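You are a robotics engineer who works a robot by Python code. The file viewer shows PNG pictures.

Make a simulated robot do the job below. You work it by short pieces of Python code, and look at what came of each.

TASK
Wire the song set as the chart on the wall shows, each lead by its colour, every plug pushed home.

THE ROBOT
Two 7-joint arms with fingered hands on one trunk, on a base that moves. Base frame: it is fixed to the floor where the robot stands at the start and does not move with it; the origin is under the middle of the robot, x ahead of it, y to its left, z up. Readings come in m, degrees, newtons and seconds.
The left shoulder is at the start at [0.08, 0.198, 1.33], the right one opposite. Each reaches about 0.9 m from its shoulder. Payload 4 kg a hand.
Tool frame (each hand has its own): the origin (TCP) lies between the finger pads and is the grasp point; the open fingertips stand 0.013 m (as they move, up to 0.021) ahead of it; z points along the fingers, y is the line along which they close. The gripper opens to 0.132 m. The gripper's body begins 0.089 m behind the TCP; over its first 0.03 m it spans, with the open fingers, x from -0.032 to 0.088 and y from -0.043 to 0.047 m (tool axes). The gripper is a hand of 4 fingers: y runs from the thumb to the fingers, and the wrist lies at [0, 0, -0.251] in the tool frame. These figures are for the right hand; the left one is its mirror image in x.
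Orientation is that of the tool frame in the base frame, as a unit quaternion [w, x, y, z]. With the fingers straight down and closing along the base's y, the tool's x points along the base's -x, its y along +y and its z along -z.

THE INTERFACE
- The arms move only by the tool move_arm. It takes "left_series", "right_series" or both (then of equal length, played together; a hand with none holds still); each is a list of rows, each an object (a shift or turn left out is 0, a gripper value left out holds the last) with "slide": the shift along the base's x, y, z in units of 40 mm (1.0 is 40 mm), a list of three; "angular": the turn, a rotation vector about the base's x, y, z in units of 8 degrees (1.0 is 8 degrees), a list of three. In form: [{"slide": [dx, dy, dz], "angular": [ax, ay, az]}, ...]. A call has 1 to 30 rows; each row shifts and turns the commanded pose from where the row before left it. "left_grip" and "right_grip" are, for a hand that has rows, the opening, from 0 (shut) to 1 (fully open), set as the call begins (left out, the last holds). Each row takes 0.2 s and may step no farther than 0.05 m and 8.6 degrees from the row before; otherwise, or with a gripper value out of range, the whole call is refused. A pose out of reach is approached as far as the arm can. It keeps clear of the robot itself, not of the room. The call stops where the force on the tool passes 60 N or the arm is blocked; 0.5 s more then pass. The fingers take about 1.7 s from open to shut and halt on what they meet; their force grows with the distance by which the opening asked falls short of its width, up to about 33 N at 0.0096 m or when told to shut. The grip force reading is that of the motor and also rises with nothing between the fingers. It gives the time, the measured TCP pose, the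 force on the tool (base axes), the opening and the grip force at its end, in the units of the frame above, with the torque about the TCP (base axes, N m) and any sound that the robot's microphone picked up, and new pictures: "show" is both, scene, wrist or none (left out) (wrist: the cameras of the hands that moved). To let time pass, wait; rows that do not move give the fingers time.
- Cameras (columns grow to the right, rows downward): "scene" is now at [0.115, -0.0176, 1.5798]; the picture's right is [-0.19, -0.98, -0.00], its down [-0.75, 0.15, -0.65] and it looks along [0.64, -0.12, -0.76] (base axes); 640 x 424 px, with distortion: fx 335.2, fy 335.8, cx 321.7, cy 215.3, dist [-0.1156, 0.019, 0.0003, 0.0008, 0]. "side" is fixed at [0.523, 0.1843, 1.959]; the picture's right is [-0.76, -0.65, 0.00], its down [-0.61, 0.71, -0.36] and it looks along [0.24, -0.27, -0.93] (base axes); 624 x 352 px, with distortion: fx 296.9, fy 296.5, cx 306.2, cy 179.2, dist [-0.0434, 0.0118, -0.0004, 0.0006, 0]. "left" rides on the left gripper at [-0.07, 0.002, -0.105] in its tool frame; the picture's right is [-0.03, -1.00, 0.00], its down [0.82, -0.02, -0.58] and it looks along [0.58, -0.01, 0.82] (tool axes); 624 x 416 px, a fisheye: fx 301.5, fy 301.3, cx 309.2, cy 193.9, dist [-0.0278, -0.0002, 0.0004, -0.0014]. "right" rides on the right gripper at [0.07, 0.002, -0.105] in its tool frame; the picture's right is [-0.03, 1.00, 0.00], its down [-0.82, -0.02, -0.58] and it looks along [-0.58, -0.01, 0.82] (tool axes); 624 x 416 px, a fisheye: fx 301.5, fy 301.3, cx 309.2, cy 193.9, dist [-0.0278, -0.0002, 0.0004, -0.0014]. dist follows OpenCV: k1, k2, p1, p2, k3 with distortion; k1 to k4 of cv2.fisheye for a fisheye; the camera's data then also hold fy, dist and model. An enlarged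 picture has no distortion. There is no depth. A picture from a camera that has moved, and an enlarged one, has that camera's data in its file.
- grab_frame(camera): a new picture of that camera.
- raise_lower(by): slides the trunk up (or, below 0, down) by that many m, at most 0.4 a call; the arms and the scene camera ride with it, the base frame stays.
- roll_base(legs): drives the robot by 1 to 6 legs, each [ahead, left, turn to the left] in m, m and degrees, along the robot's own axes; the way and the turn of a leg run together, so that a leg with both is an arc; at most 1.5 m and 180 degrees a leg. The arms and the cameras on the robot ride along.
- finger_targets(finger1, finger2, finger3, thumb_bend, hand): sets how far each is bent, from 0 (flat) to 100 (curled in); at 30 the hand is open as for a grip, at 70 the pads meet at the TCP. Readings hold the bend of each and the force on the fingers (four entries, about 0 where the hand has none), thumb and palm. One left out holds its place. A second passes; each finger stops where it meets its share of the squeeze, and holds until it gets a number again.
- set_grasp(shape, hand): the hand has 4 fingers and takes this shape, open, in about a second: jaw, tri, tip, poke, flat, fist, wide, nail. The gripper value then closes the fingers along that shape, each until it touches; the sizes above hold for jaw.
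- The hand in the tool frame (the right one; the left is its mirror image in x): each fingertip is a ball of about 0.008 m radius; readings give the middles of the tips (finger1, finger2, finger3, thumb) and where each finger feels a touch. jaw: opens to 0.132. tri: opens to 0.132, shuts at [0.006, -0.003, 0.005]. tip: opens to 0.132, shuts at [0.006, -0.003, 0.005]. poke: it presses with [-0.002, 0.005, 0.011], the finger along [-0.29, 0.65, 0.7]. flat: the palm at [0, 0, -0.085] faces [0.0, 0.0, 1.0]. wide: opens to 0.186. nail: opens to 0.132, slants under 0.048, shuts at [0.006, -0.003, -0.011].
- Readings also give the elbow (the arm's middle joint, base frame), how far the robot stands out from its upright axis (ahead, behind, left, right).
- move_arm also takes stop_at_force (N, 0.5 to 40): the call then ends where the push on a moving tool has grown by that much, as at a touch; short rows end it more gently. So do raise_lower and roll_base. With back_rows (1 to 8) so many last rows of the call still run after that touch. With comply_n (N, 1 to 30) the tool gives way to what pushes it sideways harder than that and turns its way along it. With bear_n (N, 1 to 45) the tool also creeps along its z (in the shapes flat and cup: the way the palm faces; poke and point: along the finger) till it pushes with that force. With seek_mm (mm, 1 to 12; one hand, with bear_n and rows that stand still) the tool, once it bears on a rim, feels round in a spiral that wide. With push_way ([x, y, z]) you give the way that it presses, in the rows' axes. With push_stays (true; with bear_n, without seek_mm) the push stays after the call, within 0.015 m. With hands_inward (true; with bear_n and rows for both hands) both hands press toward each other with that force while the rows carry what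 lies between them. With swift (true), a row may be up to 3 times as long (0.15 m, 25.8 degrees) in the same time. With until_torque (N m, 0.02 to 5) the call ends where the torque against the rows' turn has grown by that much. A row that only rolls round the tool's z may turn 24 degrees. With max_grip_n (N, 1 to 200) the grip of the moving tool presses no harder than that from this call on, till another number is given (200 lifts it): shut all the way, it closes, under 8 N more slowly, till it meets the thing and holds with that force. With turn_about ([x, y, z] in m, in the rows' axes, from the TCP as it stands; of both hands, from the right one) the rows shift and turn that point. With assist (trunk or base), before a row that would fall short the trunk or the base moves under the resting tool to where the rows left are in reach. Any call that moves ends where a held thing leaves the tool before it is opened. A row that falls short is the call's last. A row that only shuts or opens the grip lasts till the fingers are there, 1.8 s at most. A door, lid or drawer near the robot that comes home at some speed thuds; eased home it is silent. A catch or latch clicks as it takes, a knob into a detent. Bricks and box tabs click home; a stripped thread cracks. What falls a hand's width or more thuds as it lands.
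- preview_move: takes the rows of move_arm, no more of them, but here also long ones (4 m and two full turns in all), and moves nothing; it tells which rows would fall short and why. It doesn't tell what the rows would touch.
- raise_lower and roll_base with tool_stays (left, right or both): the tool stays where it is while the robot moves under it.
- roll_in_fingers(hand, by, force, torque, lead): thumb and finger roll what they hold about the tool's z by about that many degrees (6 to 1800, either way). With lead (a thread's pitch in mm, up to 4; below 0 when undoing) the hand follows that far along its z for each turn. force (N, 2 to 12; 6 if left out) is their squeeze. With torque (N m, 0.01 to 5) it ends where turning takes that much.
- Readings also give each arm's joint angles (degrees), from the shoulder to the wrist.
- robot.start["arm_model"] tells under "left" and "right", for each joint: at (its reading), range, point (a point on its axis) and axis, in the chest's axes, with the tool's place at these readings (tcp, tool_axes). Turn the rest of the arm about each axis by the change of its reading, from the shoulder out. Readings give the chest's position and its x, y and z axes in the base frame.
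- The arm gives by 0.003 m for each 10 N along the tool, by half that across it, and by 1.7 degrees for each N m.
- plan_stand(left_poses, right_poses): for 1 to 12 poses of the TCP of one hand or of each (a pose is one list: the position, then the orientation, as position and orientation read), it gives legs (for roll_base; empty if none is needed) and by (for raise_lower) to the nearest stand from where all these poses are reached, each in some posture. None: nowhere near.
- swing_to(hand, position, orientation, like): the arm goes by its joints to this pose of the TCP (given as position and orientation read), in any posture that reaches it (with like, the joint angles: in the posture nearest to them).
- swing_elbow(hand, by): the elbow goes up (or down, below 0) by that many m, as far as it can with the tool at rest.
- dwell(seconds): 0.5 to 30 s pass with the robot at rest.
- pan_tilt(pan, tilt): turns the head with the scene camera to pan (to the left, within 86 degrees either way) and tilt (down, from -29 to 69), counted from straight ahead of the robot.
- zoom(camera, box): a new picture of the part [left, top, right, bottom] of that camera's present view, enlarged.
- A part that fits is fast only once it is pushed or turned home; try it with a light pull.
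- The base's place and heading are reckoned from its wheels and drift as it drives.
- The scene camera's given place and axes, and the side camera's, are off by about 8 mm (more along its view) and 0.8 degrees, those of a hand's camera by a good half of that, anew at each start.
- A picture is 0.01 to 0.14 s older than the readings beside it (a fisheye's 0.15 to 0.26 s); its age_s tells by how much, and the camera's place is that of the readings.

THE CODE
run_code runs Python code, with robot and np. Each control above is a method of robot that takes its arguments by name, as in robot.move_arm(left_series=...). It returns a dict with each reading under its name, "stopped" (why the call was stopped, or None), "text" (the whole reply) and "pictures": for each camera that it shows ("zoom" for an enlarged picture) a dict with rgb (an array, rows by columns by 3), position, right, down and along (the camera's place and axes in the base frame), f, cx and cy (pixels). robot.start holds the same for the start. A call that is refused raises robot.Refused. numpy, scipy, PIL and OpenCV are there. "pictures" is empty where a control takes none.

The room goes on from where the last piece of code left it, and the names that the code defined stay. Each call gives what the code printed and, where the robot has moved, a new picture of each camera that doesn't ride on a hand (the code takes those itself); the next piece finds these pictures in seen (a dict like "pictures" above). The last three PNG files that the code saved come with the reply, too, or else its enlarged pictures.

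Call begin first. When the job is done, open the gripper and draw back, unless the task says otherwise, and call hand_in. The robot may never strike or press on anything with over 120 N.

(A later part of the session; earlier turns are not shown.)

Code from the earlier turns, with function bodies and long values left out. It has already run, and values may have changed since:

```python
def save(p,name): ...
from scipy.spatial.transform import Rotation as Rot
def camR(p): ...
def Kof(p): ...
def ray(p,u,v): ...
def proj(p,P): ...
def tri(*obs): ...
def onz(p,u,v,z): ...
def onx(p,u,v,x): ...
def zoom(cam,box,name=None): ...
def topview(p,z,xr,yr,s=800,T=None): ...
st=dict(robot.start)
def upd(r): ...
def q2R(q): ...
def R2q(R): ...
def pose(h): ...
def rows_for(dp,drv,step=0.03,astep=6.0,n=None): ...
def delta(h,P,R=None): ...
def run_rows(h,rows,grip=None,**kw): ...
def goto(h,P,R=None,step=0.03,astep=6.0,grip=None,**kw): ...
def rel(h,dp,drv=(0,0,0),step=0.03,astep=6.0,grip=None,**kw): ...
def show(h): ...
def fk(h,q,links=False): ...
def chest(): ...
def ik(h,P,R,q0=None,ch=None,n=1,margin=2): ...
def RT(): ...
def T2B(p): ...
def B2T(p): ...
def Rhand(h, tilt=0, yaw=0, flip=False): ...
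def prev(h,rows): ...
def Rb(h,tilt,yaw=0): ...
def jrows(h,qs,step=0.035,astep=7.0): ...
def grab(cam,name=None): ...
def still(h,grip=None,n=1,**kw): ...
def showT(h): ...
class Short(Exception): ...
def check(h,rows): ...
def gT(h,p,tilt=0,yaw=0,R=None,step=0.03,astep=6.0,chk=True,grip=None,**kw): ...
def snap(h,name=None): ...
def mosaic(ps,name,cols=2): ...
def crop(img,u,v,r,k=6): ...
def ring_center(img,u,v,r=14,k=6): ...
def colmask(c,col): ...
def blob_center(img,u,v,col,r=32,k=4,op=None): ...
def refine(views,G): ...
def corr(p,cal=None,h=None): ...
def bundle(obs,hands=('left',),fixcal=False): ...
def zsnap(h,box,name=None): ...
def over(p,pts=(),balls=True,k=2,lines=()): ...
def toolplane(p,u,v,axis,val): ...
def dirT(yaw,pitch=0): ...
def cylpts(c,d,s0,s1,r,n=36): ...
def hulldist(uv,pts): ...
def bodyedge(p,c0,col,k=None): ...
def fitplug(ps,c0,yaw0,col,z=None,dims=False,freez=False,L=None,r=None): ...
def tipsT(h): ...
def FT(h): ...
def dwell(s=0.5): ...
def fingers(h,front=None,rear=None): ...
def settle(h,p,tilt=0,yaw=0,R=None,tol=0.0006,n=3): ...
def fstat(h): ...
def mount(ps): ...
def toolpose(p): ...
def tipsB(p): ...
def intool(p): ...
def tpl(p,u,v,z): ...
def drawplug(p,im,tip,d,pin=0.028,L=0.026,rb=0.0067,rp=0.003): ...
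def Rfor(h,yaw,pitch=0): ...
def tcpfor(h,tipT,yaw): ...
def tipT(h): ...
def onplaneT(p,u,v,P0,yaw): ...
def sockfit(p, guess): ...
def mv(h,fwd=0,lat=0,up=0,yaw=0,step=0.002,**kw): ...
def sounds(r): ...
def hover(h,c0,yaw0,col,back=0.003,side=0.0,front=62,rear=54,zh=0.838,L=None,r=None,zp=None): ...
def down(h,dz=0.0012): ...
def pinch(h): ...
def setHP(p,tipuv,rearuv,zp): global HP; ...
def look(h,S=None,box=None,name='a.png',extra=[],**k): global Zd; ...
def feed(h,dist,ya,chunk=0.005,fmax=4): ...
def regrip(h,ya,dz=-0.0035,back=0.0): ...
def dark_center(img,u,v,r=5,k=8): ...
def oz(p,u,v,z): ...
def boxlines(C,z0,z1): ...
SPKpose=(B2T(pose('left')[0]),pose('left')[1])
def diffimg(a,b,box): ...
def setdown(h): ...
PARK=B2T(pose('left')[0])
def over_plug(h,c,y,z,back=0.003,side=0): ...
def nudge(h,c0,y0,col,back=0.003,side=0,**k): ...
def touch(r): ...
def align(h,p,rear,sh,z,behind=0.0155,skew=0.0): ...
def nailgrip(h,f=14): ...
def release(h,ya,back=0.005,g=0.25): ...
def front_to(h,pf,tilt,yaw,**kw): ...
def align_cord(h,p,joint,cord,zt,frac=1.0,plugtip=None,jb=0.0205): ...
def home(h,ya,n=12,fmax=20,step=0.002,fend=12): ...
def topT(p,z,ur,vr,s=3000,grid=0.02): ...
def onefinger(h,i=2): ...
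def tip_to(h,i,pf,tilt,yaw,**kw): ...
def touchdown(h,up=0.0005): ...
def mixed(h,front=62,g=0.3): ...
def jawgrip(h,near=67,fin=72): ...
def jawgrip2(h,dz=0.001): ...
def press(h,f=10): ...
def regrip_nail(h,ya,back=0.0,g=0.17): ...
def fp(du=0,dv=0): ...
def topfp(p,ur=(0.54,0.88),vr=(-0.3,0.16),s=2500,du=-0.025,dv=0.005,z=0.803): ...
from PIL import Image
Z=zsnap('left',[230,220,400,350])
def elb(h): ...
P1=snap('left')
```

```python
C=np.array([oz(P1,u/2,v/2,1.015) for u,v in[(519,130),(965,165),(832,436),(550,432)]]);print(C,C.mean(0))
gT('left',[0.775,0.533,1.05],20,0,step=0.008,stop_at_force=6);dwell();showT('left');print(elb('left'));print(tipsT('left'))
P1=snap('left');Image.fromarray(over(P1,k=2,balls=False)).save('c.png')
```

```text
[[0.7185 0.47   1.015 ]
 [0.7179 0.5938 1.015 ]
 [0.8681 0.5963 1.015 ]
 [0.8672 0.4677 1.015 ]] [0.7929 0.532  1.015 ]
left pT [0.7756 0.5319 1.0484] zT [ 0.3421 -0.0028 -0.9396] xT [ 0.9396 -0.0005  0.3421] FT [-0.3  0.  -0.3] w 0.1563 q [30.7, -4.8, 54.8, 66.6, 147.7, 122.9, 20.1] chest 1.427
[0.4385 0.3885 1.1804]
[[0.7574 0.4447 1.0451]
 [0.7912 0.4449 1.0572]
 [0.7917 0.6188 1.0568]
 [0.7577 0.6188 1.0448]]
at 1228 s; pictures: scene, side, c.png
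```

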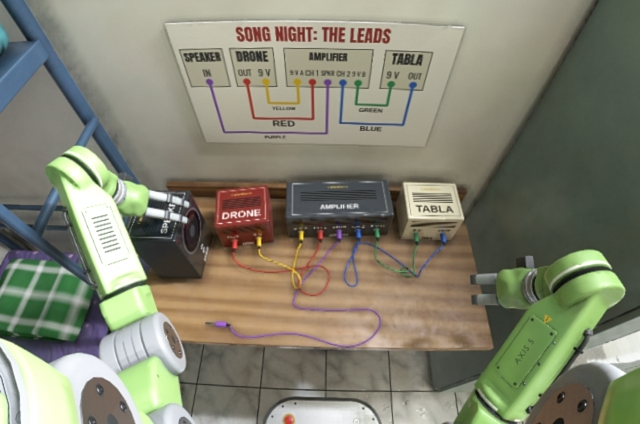

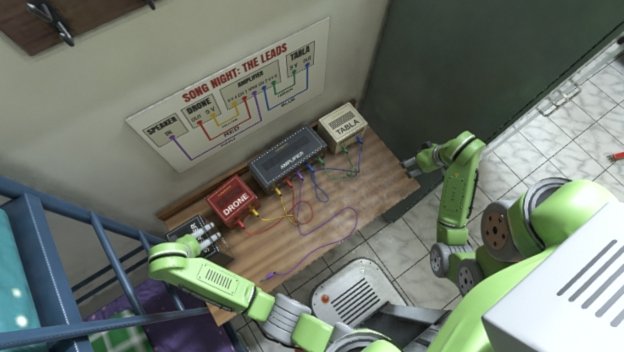

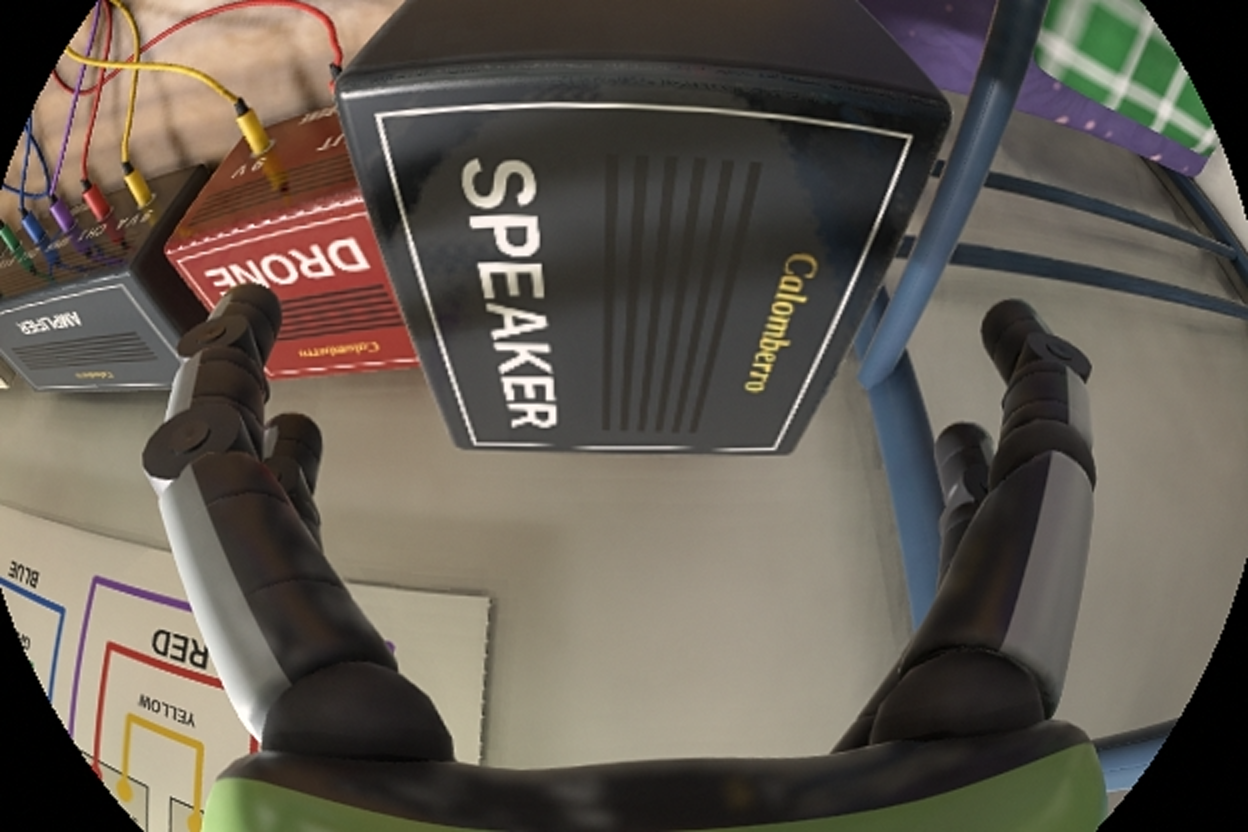

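```python
r=gT('left',[0.7929,0.532,0.990],20,0,step=0.005,stop_at_force=6);dwell();showT('left');print(r['stopped'])
assert not r['stopped']
still('left',0.0,n=9,max_grip_n=200);r=dwell();touch(r);fstat('left');showT('left')
G0=(B2T(pose('left')[0]),pose('left')[1])
P1=snap('left');Image.fromarray(over(P1,k=2,balls=False)).save('c.png')
```

```text
left pT [0.7927 0.5339 0.9906] zT [ 0.3435  0.001  -0.9392] xT [ 0.9392 -0.0032  0.3435] FT [-0.1  0.7  2.7] w 0.1597 q [29.4, -0.8, 45.4, 63.7, 153.8, 110.3, 26.5] chest 1.427
None
['left_touch: [[-0.0195, 0.0646, -0.0377], [0.0184, 0.0652, -0.0244], [0.0174, -0.0661, -0.024], [-0.0206, -0.0649, -0.0387]]']
bend [22.0, 27.0, 27.0, 6.0] ff [2.4, 4.9, 4.5, 0.1, 3.2, 0.0] gf 4.5 tips [[-0.0177, 0.0832, -0.0011], [0.0176, 0.0772, 0.0034], [0.0177, -0.0788, 0.0017], [-0.0186, -0.084, -0.0017]] F [-0.9  0.7  3.2]
left pT [0.7927 0.5336 0.9906] zT [ 0.3435  0.001  -0.9392] xT [ 0.9392 -0.0032  0.3435] FT [-0.9  0.7  3.2] w 0.1545 q [29.5, -0.8, 45.4, 63.7, 154.0, 110.3, 26.5] chest 1.427
at 1234 s; pictures: scene, side, c.png
```

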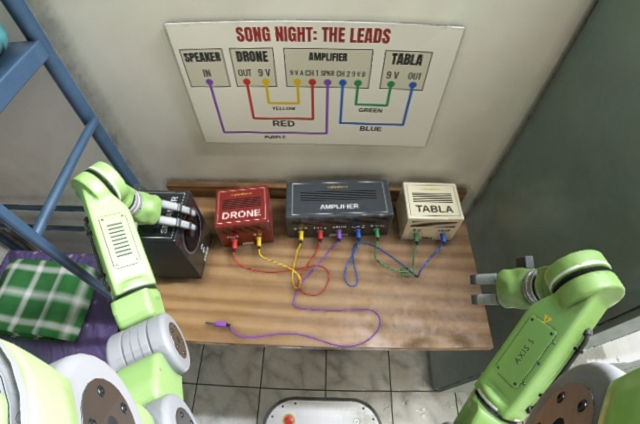

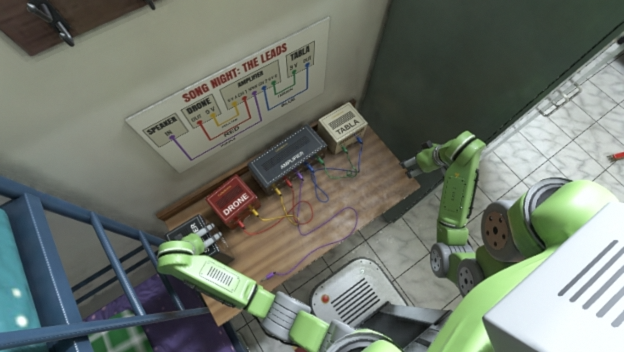

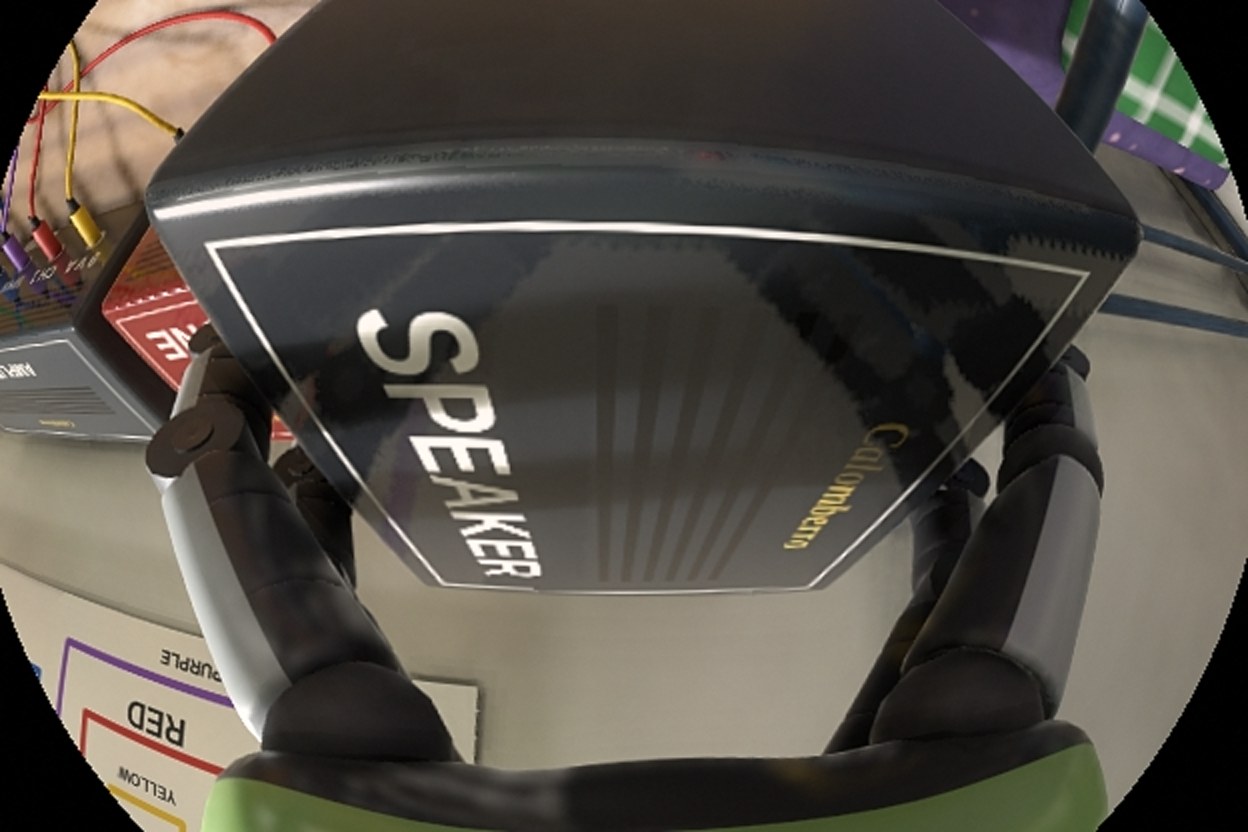

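```python
r=still('left',0.0,n=8,max_grip_n=200);print(r['text'][:2500])
```

```text
time: 1235.7
left_position: [0.9037, 0.3101, 0.9907]
left_orientation: [0.023, 0.976, -0.129, 0.172]
left_ft_force: [0.0, 0.0, 3.2]
left_mean force: [-0.15, -0.08, 3.16]
left_ft_torque: [0.07, 0.04, -0.03]
left_width: 0.1492
left_grasp_force: 4.8
left_shape: wide
left_bend: [22.0, 28.0, 27.0, 7.0]
left_finger forces: [3.0, 5.5, 5.3, 0.1, 3.2, 0.0]
left_fingertips: [[-0.0177, 0.0832, -0.0011], [0.0185, 0.0755, 0.0029], [0.0177, -0.0788, 0.0017], [-0.0167, -0.0851, -0.0035]]
left_touch: [[-0.0197, 0.0632, -0.0388], [0.018, 0.0648, -0.0244], [0.017, -0.0657, -0.0237], [-0.0204, -0.066, -0.0379]]
left_joint angles: [29.5, -0.8, 45.4, 63.7, 154.0, 110.4, 26.5]
left_elbow: [0.5259, 0.2578, 1.1644]
right_position: [0.5221, -0.3681, 1.0494]
right_orientation: [0.171, 0.128, 0.976, -0.026]
right_ft_force: [0.2, 0.5, 0.3]
right_mean force: [-0.06, 0.09, -0.07]
right_ft_torque: [0.0, 0.02, -0.02]
right_width: 0.038
right_grasp_force: 0.1
right_shape: nail
right_bend: [62.0, 62.0, 62.0, 46.0]
right_finger forces: [0.0, 0.1, 0.0, 0.1, 0.0, 0.0]
right_fingertips: [[0.0183, 0.0279, -0.0109], [-0.0179, 0.0285, -0.0109], [-0.0179, -0.0283, -0.0107], [0.018, -0.0282, -0.0112]]
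right_joint angles: [35.3, -29.6, 39.0, 119.5, 133.8, 145.6, 2.3]
right_elbow: [0.2751, -0.1421, 1.1208]
left joints allow a turn about the tool's z of: [200.0, -140.0]
trunk travel left (down, up): [-0.837, 0.003]
robot x, y, heading: [0.2569, 0.0543, -15.3]
stands out: [0.581, 0.275, 0.511, 0.412]
chest position: [0.2617, 0.0527, 1.4273]
chest axes: [[0.9646, -0.2636, -0.001], [0.2636, 0.9646, -0.0001], [0.001, -0.0002, 1.0]]
head pan, tilt: [0.0, 55.0]
at 1236 s; pictures: scene, side
```

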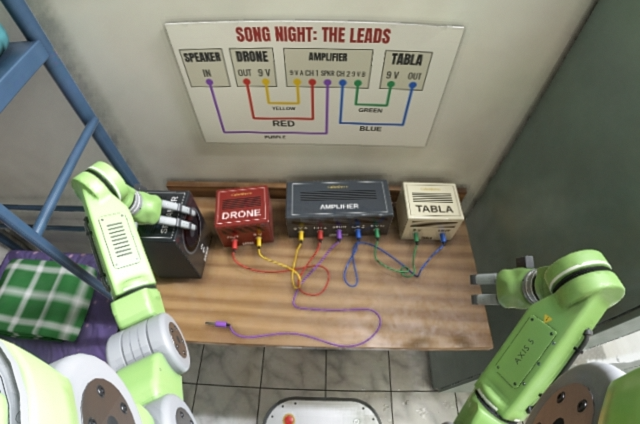

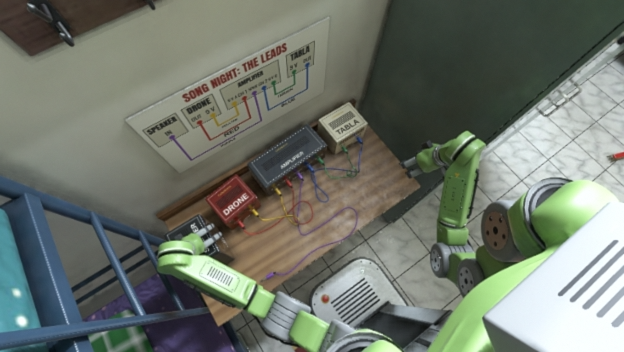

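```python
still('left',0.95,n=5);r=dwell();touch(r);fstat('left')
r=still('left',0.0,n=10,max_grip_n=200);touch(r);fstat('left');r=dwell();touch(r);fstat('left');showT('left')
```

```text
[]
bend [8.0, 9.0, 8.0, 0.0] ff [0.0, 0.0, 0.0, 0.0, 0.0, 0.1] gf 0.0 tips [[-0.0181, 0.0958, -0.0092], [0.0179, 0.0966, -0.0082], [0.0175, -0.0974, -0.0084], [-0.0191, -0.0971, -0.0105]] F [ 0.  -0.1  0.9]
['left_touch: [[-0.019, 0.0649, -0.0362], [0.0181, 0.0649, -0.0228], [0.0175, -0.064, -0.024], [-0.0183, -0.0644, -0.0364]]']
bend [32.0, 33.0, 32.0, 34.0] ff [48.0, 38.5, 38.7, 0.0, 45.3, 0.0] gf 33.4 tips [[-0.0185, 0.071, 0.0009], [0.0187, 0.0696, 0.0039], [0.0181, -0.0718, 0.0029], [-0.0176, -0.0762, 0.0]] F [-1.7 -1.4  4. ]
['left_touch: [[-0.0184, 0.0651, -0.0358], [0.0184, 0.0652, -0.0227], [0.018, -0.0648, -0.0237], [-0.0193, -0.0657, -0.0371]]']
bend [32.0, 33.0, 32.0, 34.0] ff [47.8, 38.5, 39.4, 0.0, 44.4, 0.0] gf 33.2 tips [[-0.0185, 0.071, 0.0009], [0.0187, 0.0696, 0.0039], [0.0185, -0.0714, 0.0036], [-0.0176, -0.0762, 0.0]] F [-1.4  0.3  3.2]
left pT [0.7907 0.5316 0.9923] zT [ 0.3462 -0.0066 -0.9381] xT [ 0.9381 -0.0019  0.3463] FT [-1.4  0.3  3.2] w 0.1176 q [29.8, -0.8, 45.4, 63.8, 154.5, 110.4, 26.4] chest 1.428
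at 1242 s; pictures: scene, side
```

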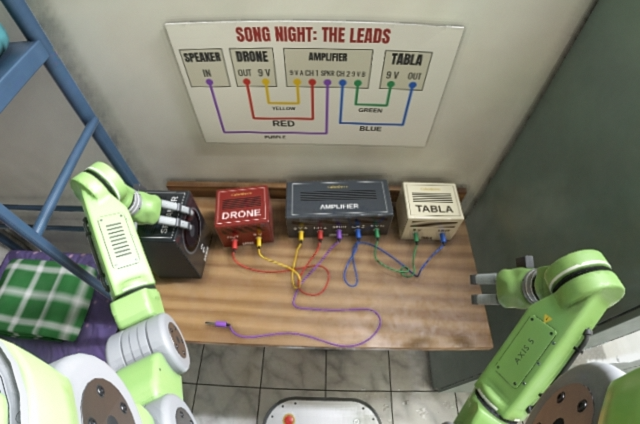

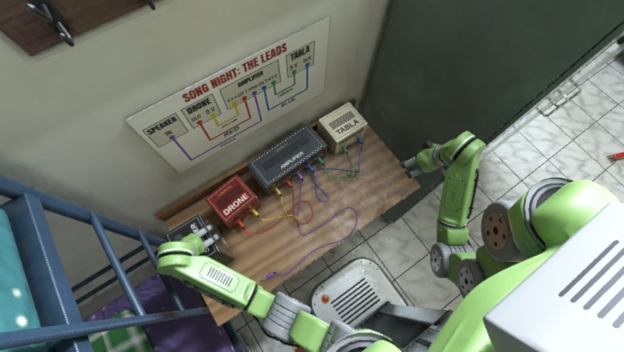

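```python
G0=(B2T(pose('left')[0]),pose('left')[1])
Pa=snap('left')
r=rel('left',[0,0,0.018],step=0.002);r=dwell();touch(r);fstat('left');showT('left')
r=upd(robot.dwell(seconds=2));touch(r);fstat('left')
Pb=snap('left');mosaic([Pa,Pb],'a.png',2)
```

```text
['left_touch: [[-0.0194, 0.0644, -0.0363], [0.0172, 0.0647, -0.0219], [0.0178, -0.0648, -0.023], [-0.0187, -0.0665, -0.0371]]']
bend [32.0, 33.0, 32.0, 34.0] ff [45.7, 37.7, 38.7, 0.0, 43.9, 0.0] gf 33.1 tips [[-0.0185, 0.071, 0.0009], [0.0187, 0.0696, 0.0039], [0.0185, -0.0714, 0.0036], [-0.0182, -0.0751, 0.0002]] F [  0.4   0.6 -21.5]
left pT [0.7924 0.5337 1.0074] zT [ 0.3424 -0.0048 -0.9395] xT [ 0.9396 -0.0002  0.3424] FT [  0.4   0.6 -21.5] w 0.1174 q [29.6, -1.5, 47.9, 64.8, 152.2, 114.3, 24.9] chest 1.429
['left_touch: [[-0.0189, 0.064, -0.0368], [0.0177, 0.0641, -0.0218], [0.0181, -0.0646, -0.0229], [-0.019, -0.0657, -0.0378]]']
bend [32.0, 33.0, 32.0, 34.0] ff [45.6, 37.7, 38.8, 0.1, 44.0, 0.1] gf 33.1 tips [[-0.0185, 0.071, 0.0009], [0.0187, 0.0696, 0.0039], [0.0185, -0.0714, 0.0036], [-0.0182, -0.0751, 0.0002]] F [ -0.3   0.4 -21.8]
at 1247 s; pictures: scene, side, a.png
```

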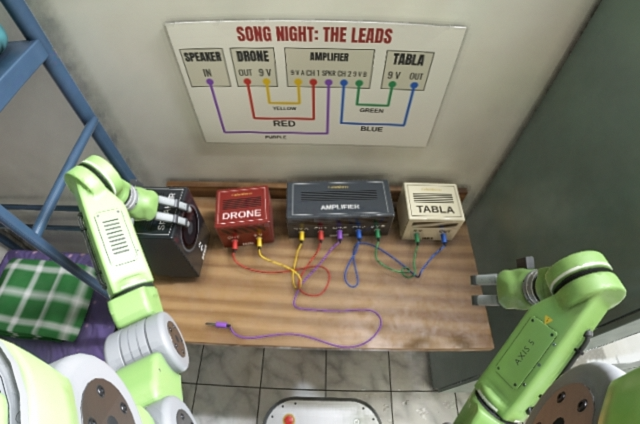

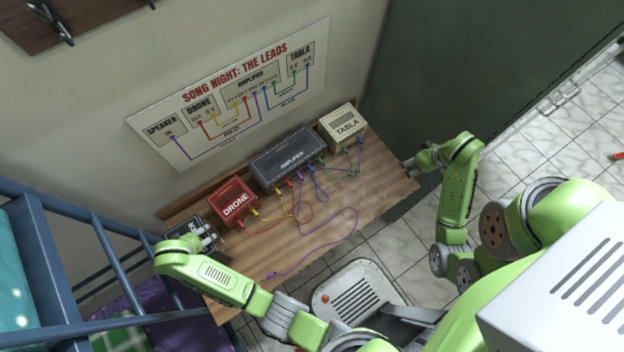

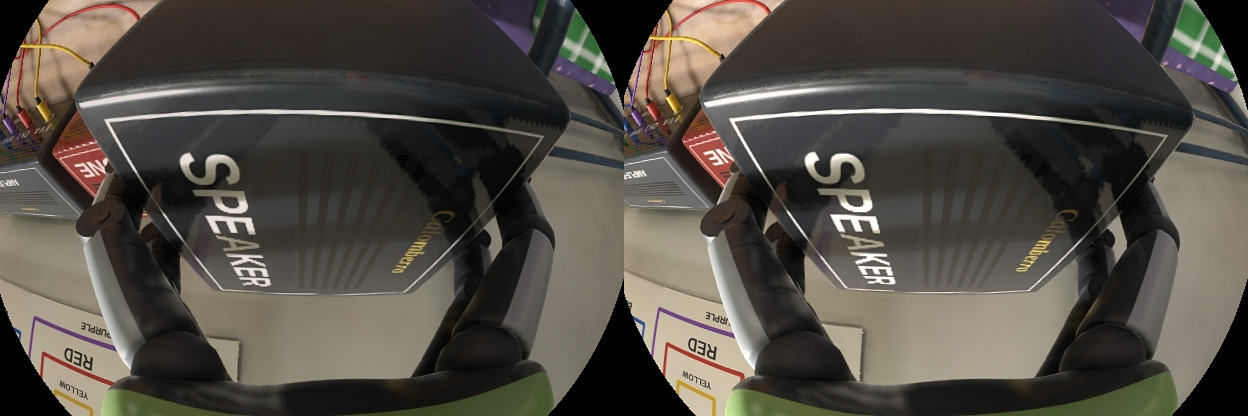

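```python
def carry(p,yaw,tilt=20):
    r=gT('left',p,tilt,yaw,step=0.008,astep=2);r2=dwell();sounds(r);sounds(r2)
    print(B2T(pose('left')[0]),FT('left'),st['left_finger forces'],'touch z',[round(t[2],4) for t in st['left_touch'] if t is not None and len(np.atleast_1d(t))==3] if 'left_touch' in st else None,st['left_joint angles'])
    assert not r['stopped'] and FT('left')[2]<-17
try:
    carry([0.785,0.533,1.045],0)
    carry([0.715,0.515,1.068],0)
    carry([0.68,0.38,1.07],-20)
except Exception as e: print('ERR',repr(e)[:800])
```

```text
[0.7837 0.5333 1.0462] [ -0.6   0.6 -22.1] [45.4, 37.4, 38.6, 0.0, 43.4, 0.0] touch z [-0.0368, -0.0222, -0.0227, -0.0373] [30.0, -3.1, 53.4, 66.3, 147.6, 122.3, 20.9]
[0.7156 0.515  1.0695] [  0.4  -0.1 -20.5] [44.7, 37.1, 38.4, 0.0, 42.8, 0.1] touch z [-0.0357, -0.0213, -0.0238, -0.0372] [32.9, -19.4, 63.6, 77.8, 142.8, 131.8, 13.5]
[0.6792 0.3804 1.0707] [ -0.1  -0.9 -21.9] [43.2, 36.6, 37.5, 0.0, 41.8, 0.1] touch z [-0.0352, -0.0212, -0.0218, -0.0357] [18.8, -37.0, 67.8, 92.0, 142.4, 135.5, 6.6]
at 1257 s; pictures: scene, side
```

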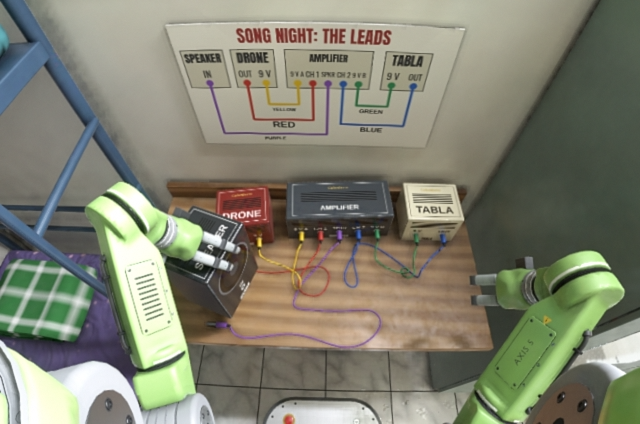

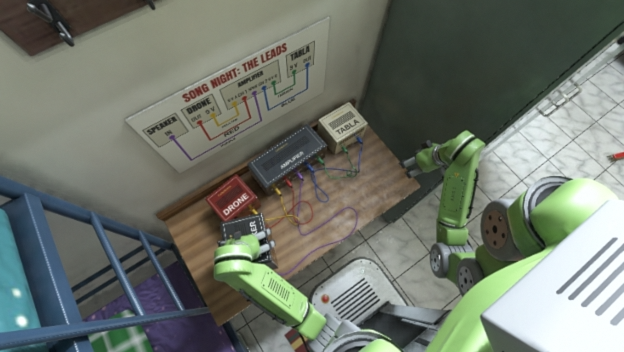

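```python
try:
    gT('right',[0.64,-0.25,0.93],5,35,step=0.03,astep=7,grip=0.5);showT('right');print(elb('right'))
    carry([0.675,0.2,1.07],-50)
    carry([0.66,0.03,1.06],-78)
    carry([0.64,-0.055,1.025],-90)
except Exception as e: print('ERR',repr(e)[:800])
P1=snap('right');Image.fromarray(over(P1,k=2,balls=False)).save('c.png')
```

```text
right pT [ 0.6388 -0.2501  0.9293] zT [ 0.0732  0.0559 -0.9957] xT [-0.8186 -0.5669 -0.092 ] FT [-0.9 -0.5 -1. ] w 0.0656 q [31.7, -12.8, 31.7, 89.0, 135.5, 134.3, -25.0] chest 1.432
[ 0.3617 -0.1064  1.1188]
[0.6766 0.1999 1.0687] [  0.2  -0.1 -21.3] [42.5, 35.7, 36.4, 0.0, 41.0, 0.0] touch z [-0.0344, -0.0214, -0.0222, -0.0354] [-9.2, -34.2, 66.4, 90.8, 142.6, 135.7, 4.3]
[0.6599 0.0294 1.0593] [  0.1   0.4 -21.9] [41.9, 34.6, 36.3, 0.0, 40.1, 0.1] touch z [-0.0337, -0.0209, -0.0215, -0.0347] [-31.9, -16.8, 60.7, 76.0, 146.3, 132.4, 1.4]
[ 0.64   -0.0541  1.0243] [  0.5   0.4 -21.7] [41.6, 34.8, 36.2, 0.0, 39.9, 0.0] touch z [-0.0342, -0.0202, -0.0214, -0.0355] [-41.4, -5.4, 52.0, 66.3, 152.2, 122.9, 3.1]
at 1275 s; pictures: scene, side, c.png
```

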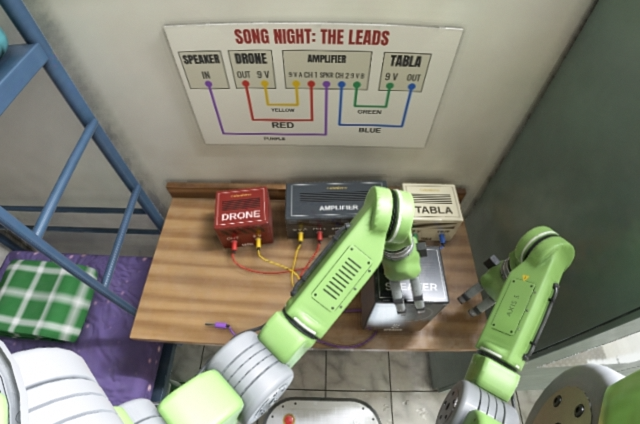

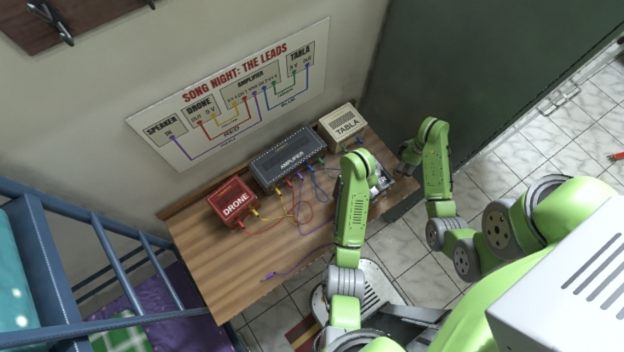

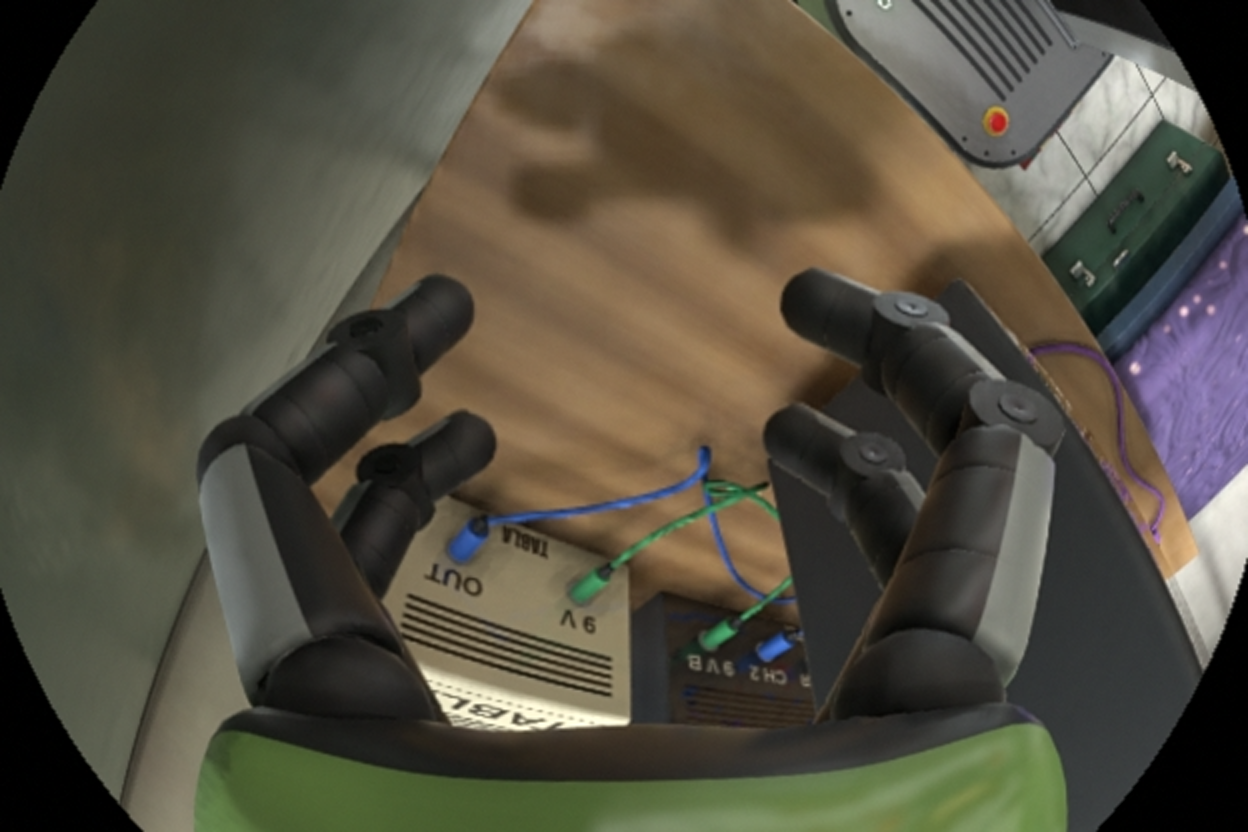

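```python
gT('right',[0.70,-0.225,0.905],0,65,step=0.03,astep=7,grip=0.6,stop_at_force=6);showT('right');print(elb('right'))
# speaker geometry in the left hand
ZB=0.801-G0[0][2]-0.002   # bottom below TCP
def Rtilt(a,yaw=-90): return RT()@Rot.from_euler('y',a,degrees=True).as_matrix()@RT().T@Rhand('left',20,yaw)
def spk_to(urear,vc,gap,a,**kw):
    # rear bottom edge at urear, gap over the table; a>0 raises the front edge
    off=Rot.from_euler('y',a,degrees=True).as_matrix()@np.array([0.064,0,ZB])
    t=np.array([urear,vc,0.801+gap])-off
    return gT('left',t,R=Rtilt(a),step=kw.pop('step',0.004),astep=1.5,**kw)
print(Rot.from_euler('y',5,degrees=True).as_matrix()@np.array([-0.128,0,0]))
spk_to(0.705,-0.055,0.012,5);dwell();print(FT('left'),st['left_finger forces']);showT('left')
P1=snap('right');Image.fromarray(over(P1,k=2,balls=False)).save('c.png')
```

```text
right pT [ 0.7019 -0.2235  0.9059] zT [-0.0056  0.0005 -1.    ] xT [-0.4177 -0.9086  0.0019] FT [0.2 0.1 0.1] w 0.0786 q [20.2, -1.9, 28.8, 75.1, 134.4, 127.7, -41.3] chest 1.432
[ 0.4132 -0.1156  1.1321]
[-0.1275  0.      0.0112]
[ -0.5   0.9 -21.4] [41.0, 34.7, 37.0, 0.0, 40.9, 0.0]
left pT [ 0.6574 -0.057   1.0121] zT [-0.0777 -0.3429 -0.9362] xT [ 0.0348 -0.9394  0.3411] FT [ -0.5   0.9 -21.4] w 0.1173 q [-38.5, 1.1, 48.3, 59.8, 155.9, 123.1, 1.8] chest 1.432
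at 1281 s; pictures: scene, side, c.png
```

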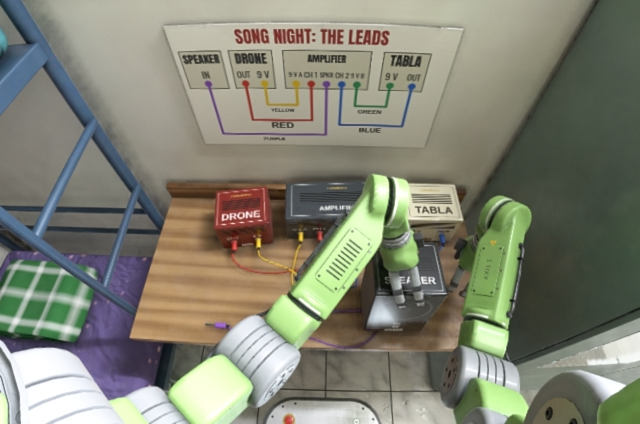

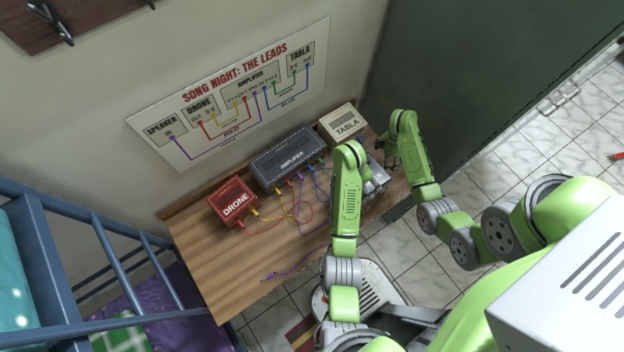

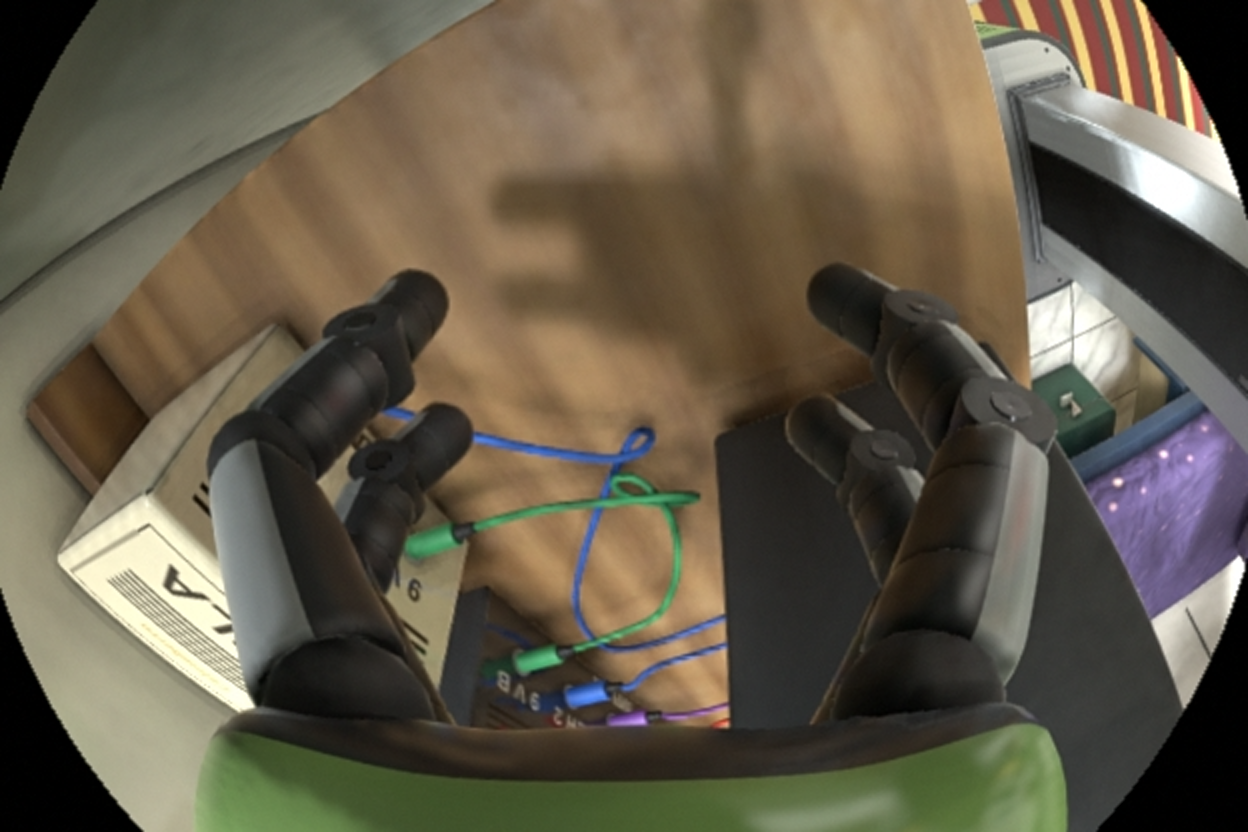

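```python
r=rel('left',[0,0,-0.02],step=0.001,stop_at_force=3);dwell();print(FT('left'));showT('left')
rel('left',[0,0,0.0015],step=0.001);dwell();print(FT('left'));showT('left')
r=mv('left',0.035,0,0,0,step=0.002,stop_at_force=5);dwell();print(r['stopped'],FT('left'),st['left_finger forces']);showT('left')
P1=snap('right');Image.fromarray(over(P1,k=2,balls=False)).save('c.png')
```

```text
STOPPED: stopped in row 15 (left hand): the force on the tool changed by as much as was asked; the commanded pose now lies on the row's line, as far along as the tool got
[ -0.   -0.6 -22.2]
left pT [ 0.6573 -0.0546  0.9991] zT [-0.0783 -0.34   -0.9372] xT [ 0.0335 -0.9404  0.3383] FT [ -0.   -0.6 -22.2] w 0.1173 q [-38.4, 1.1, 46.8, 59.8, 157.0, 121.0, 2.4] chest 1.432
[ -0.    0.8 -21.3]
left pT [ 0.6571 -0.0548  0.9996] zT [-0.0777 -0.3429 -0.9362] xT [ 0.0348 -0.9394  0.3411] FT [ -0.    0.8 -21.3] w 0.1173 q [-38.5, 1.0, 46.9, 59.9, 157.0, 121.1, 2.4] chest 1.432
None [ -0.4  -0.4 -21.1] [40.5, 34.4, 36.8, 0.0, 39.8, 0.1]
left pT [ 0.6929 -0.0567  0.9991] zT [-0.0806 -0.3429 -0.9359] xT [ 0.0341 -0.9394  0.3412] FT [ -0.4  -0.4 -21.1] w 0.1173 q [-35.9, 8.4, 43.1, 53.9, 158.5, 119.1, 0.5] chest 1.432
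at 1292 s; pictures: scene, side, c.png
```

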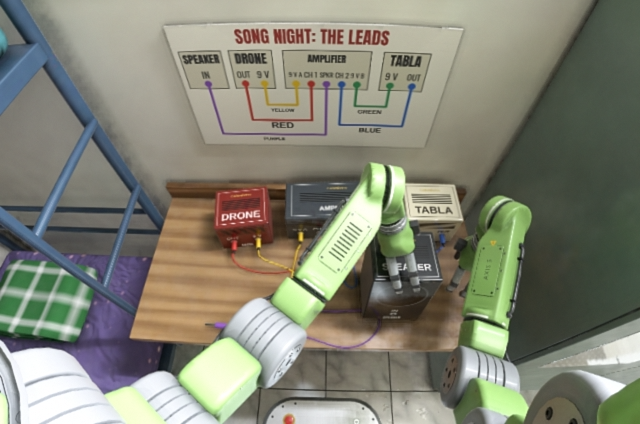

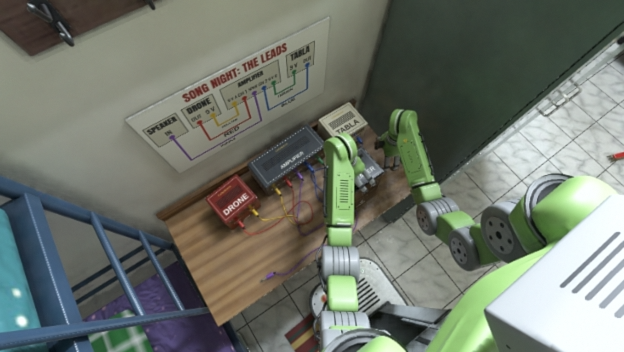

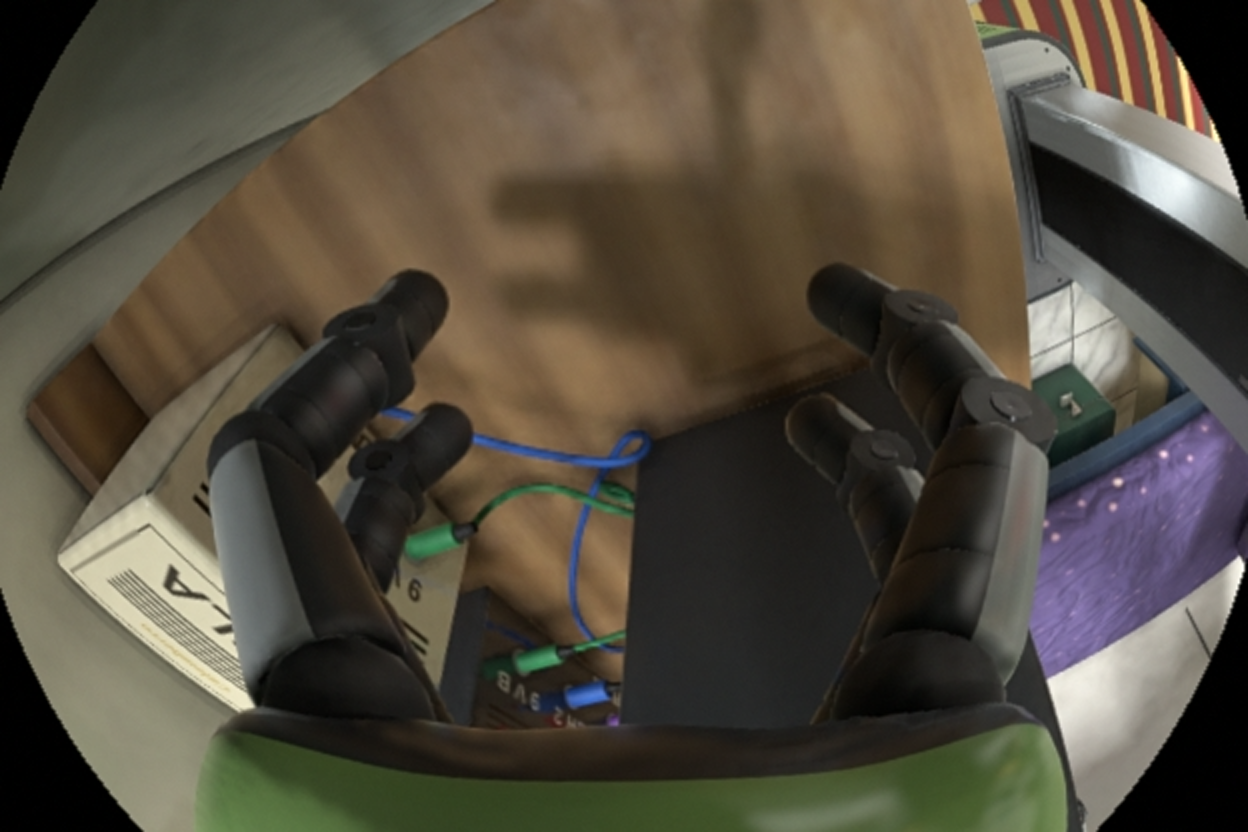

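```python
for i in range(5):
    rel('left',[0,0,-0.0007],step=0.001);dwell();print(round(pose('left')[0][2],4),FT('left'))
    if FT('left')[2]>-19.5: break
rel('left',[0,0,0.0012],step=0.001);dwell();print(round(pose('left')[0][2],4),FT('left'))
r=mv('left',0.028,0,0,0,step=0.002,stop_at_force=5);dwell();print(r['stopped'],FT('left'),st['left_finger forces']);showT('left')
P1=snap('right');Image.fromarray(over(P1,k=2,balls=False)).save('c.png')
```

```text
0.9991 [ -0.1  -0.1 -21.6]
0.9979 [ -0.4   0.2 -21. ]
0.9979 [ -0.2  -0.3 -21.9]
0.9977 [ -0.5   0.6 -18.4]
0.9997 [  0.3  -0.2 -20.2]
None [ -1.   -0.5 -20.4] [40.2, 34.2, 36.6, 0.0, 39.2, 0.1]
left pT [ 0.721  -0.0573  1.0007] zT [-0.081  -0.3403 -0.9368] xT [ 0.034  -0.9403  0.3386] FT [ -1.   -0.5 -20.4] w 0.1173 q [-34.1, 14.7, 39.6, 49.2, 159.8, 117.1, -0.7] chest 1.433
at 1300 s; pictures: scene, side, c.png
```

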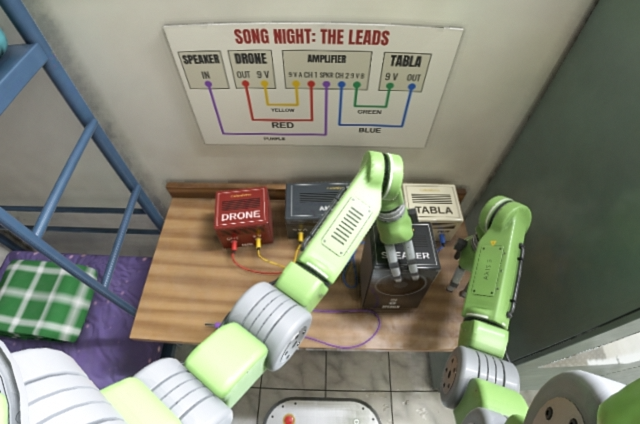

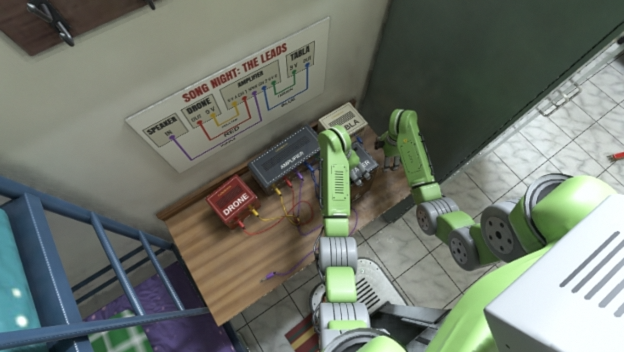

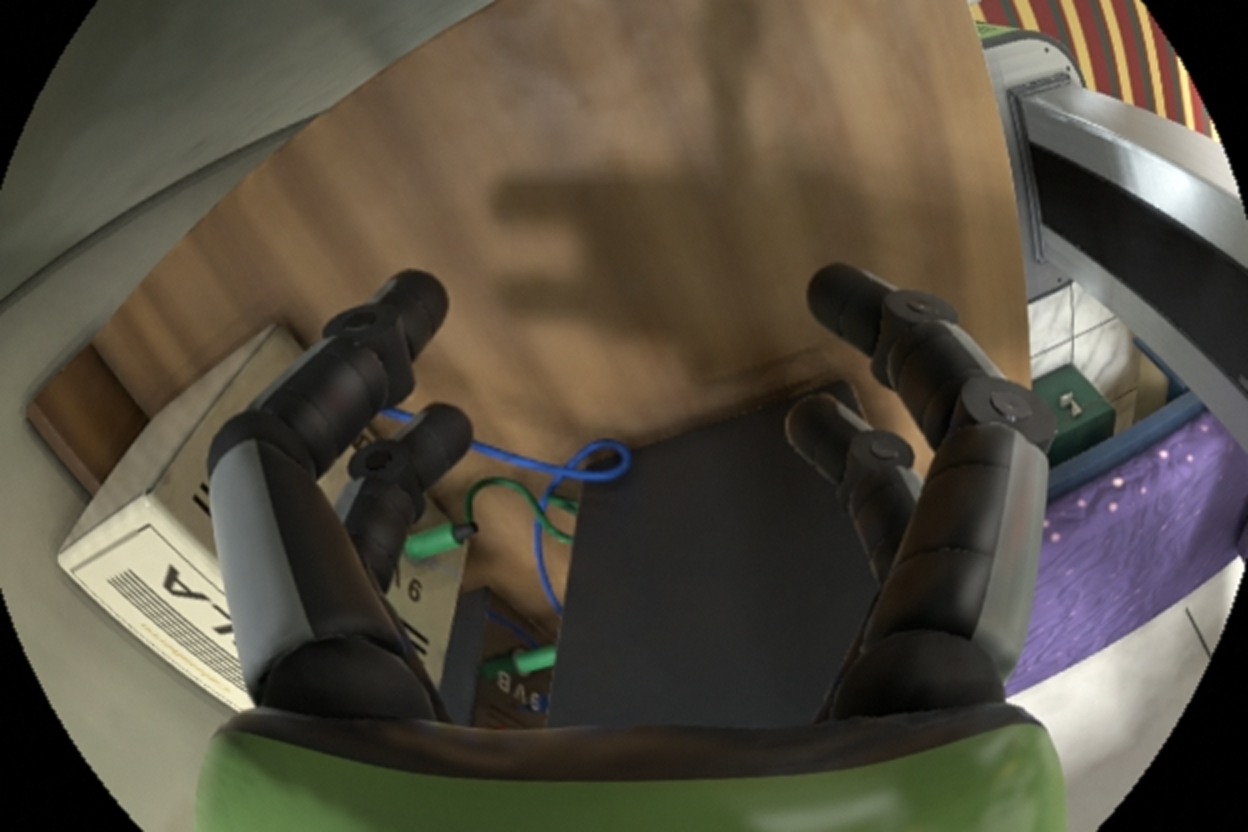

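```python
r=spk_to(0.782,-0.056,0.0,4,step=0.002,stop_at_force=5);dwell();print(r['stopped'],FT('left'));showT('left')
r=spk_to(0.792,-0.056,0.001,0,step=0.002,stop_at_force=6);dwell();print(r['stopped'],FT('left'));showT('left')
P1=snap('right');Image.fromarray(over(P1,k=2,balls=False)).save('c.png')
z1=zoom('scene',[330,240,470,350],'b.png')
```

```text
STOPPED: stopped in row 6 (left hand): the force on the tool changed by as much as was asked; the commanded pose now lies on the row's line, as far along as the tool got
stopped in row 6 (left hand): the force on the tool changed by as much as was asked; the commanded pose now lies on the row's line, as far along as the tool got [  0.1  -0.2 -18.8]
left pT [ 0.7279 -0.0565  0.9979] zT [-0.0772 -0.342  -0.9365] xT [ 0.0217 -0.9397  0.3414] FT [  0.1  -0.2 -18.8] w 0.1173 q [-33.5, 16.0, 38.7, 48.1, 160.2, 116.3, -1.7] chest 1.433
None [ -0.4  -0.  -22.3]
left pT [ 0.727  -0.0535  0.9998] zT [-0.0098 -0.34   -0.9404] xT [ 0.0029 -0.9404  0.34  ] FT [ -0.4  -0.  -22.3] w 0.1173 q [-34.7, 12.1, 40.2, 52.3, 158.8, 113.8, 0.1] chest 1.433
at 1304 s; pictures: scene, side, c.png, b.png
```

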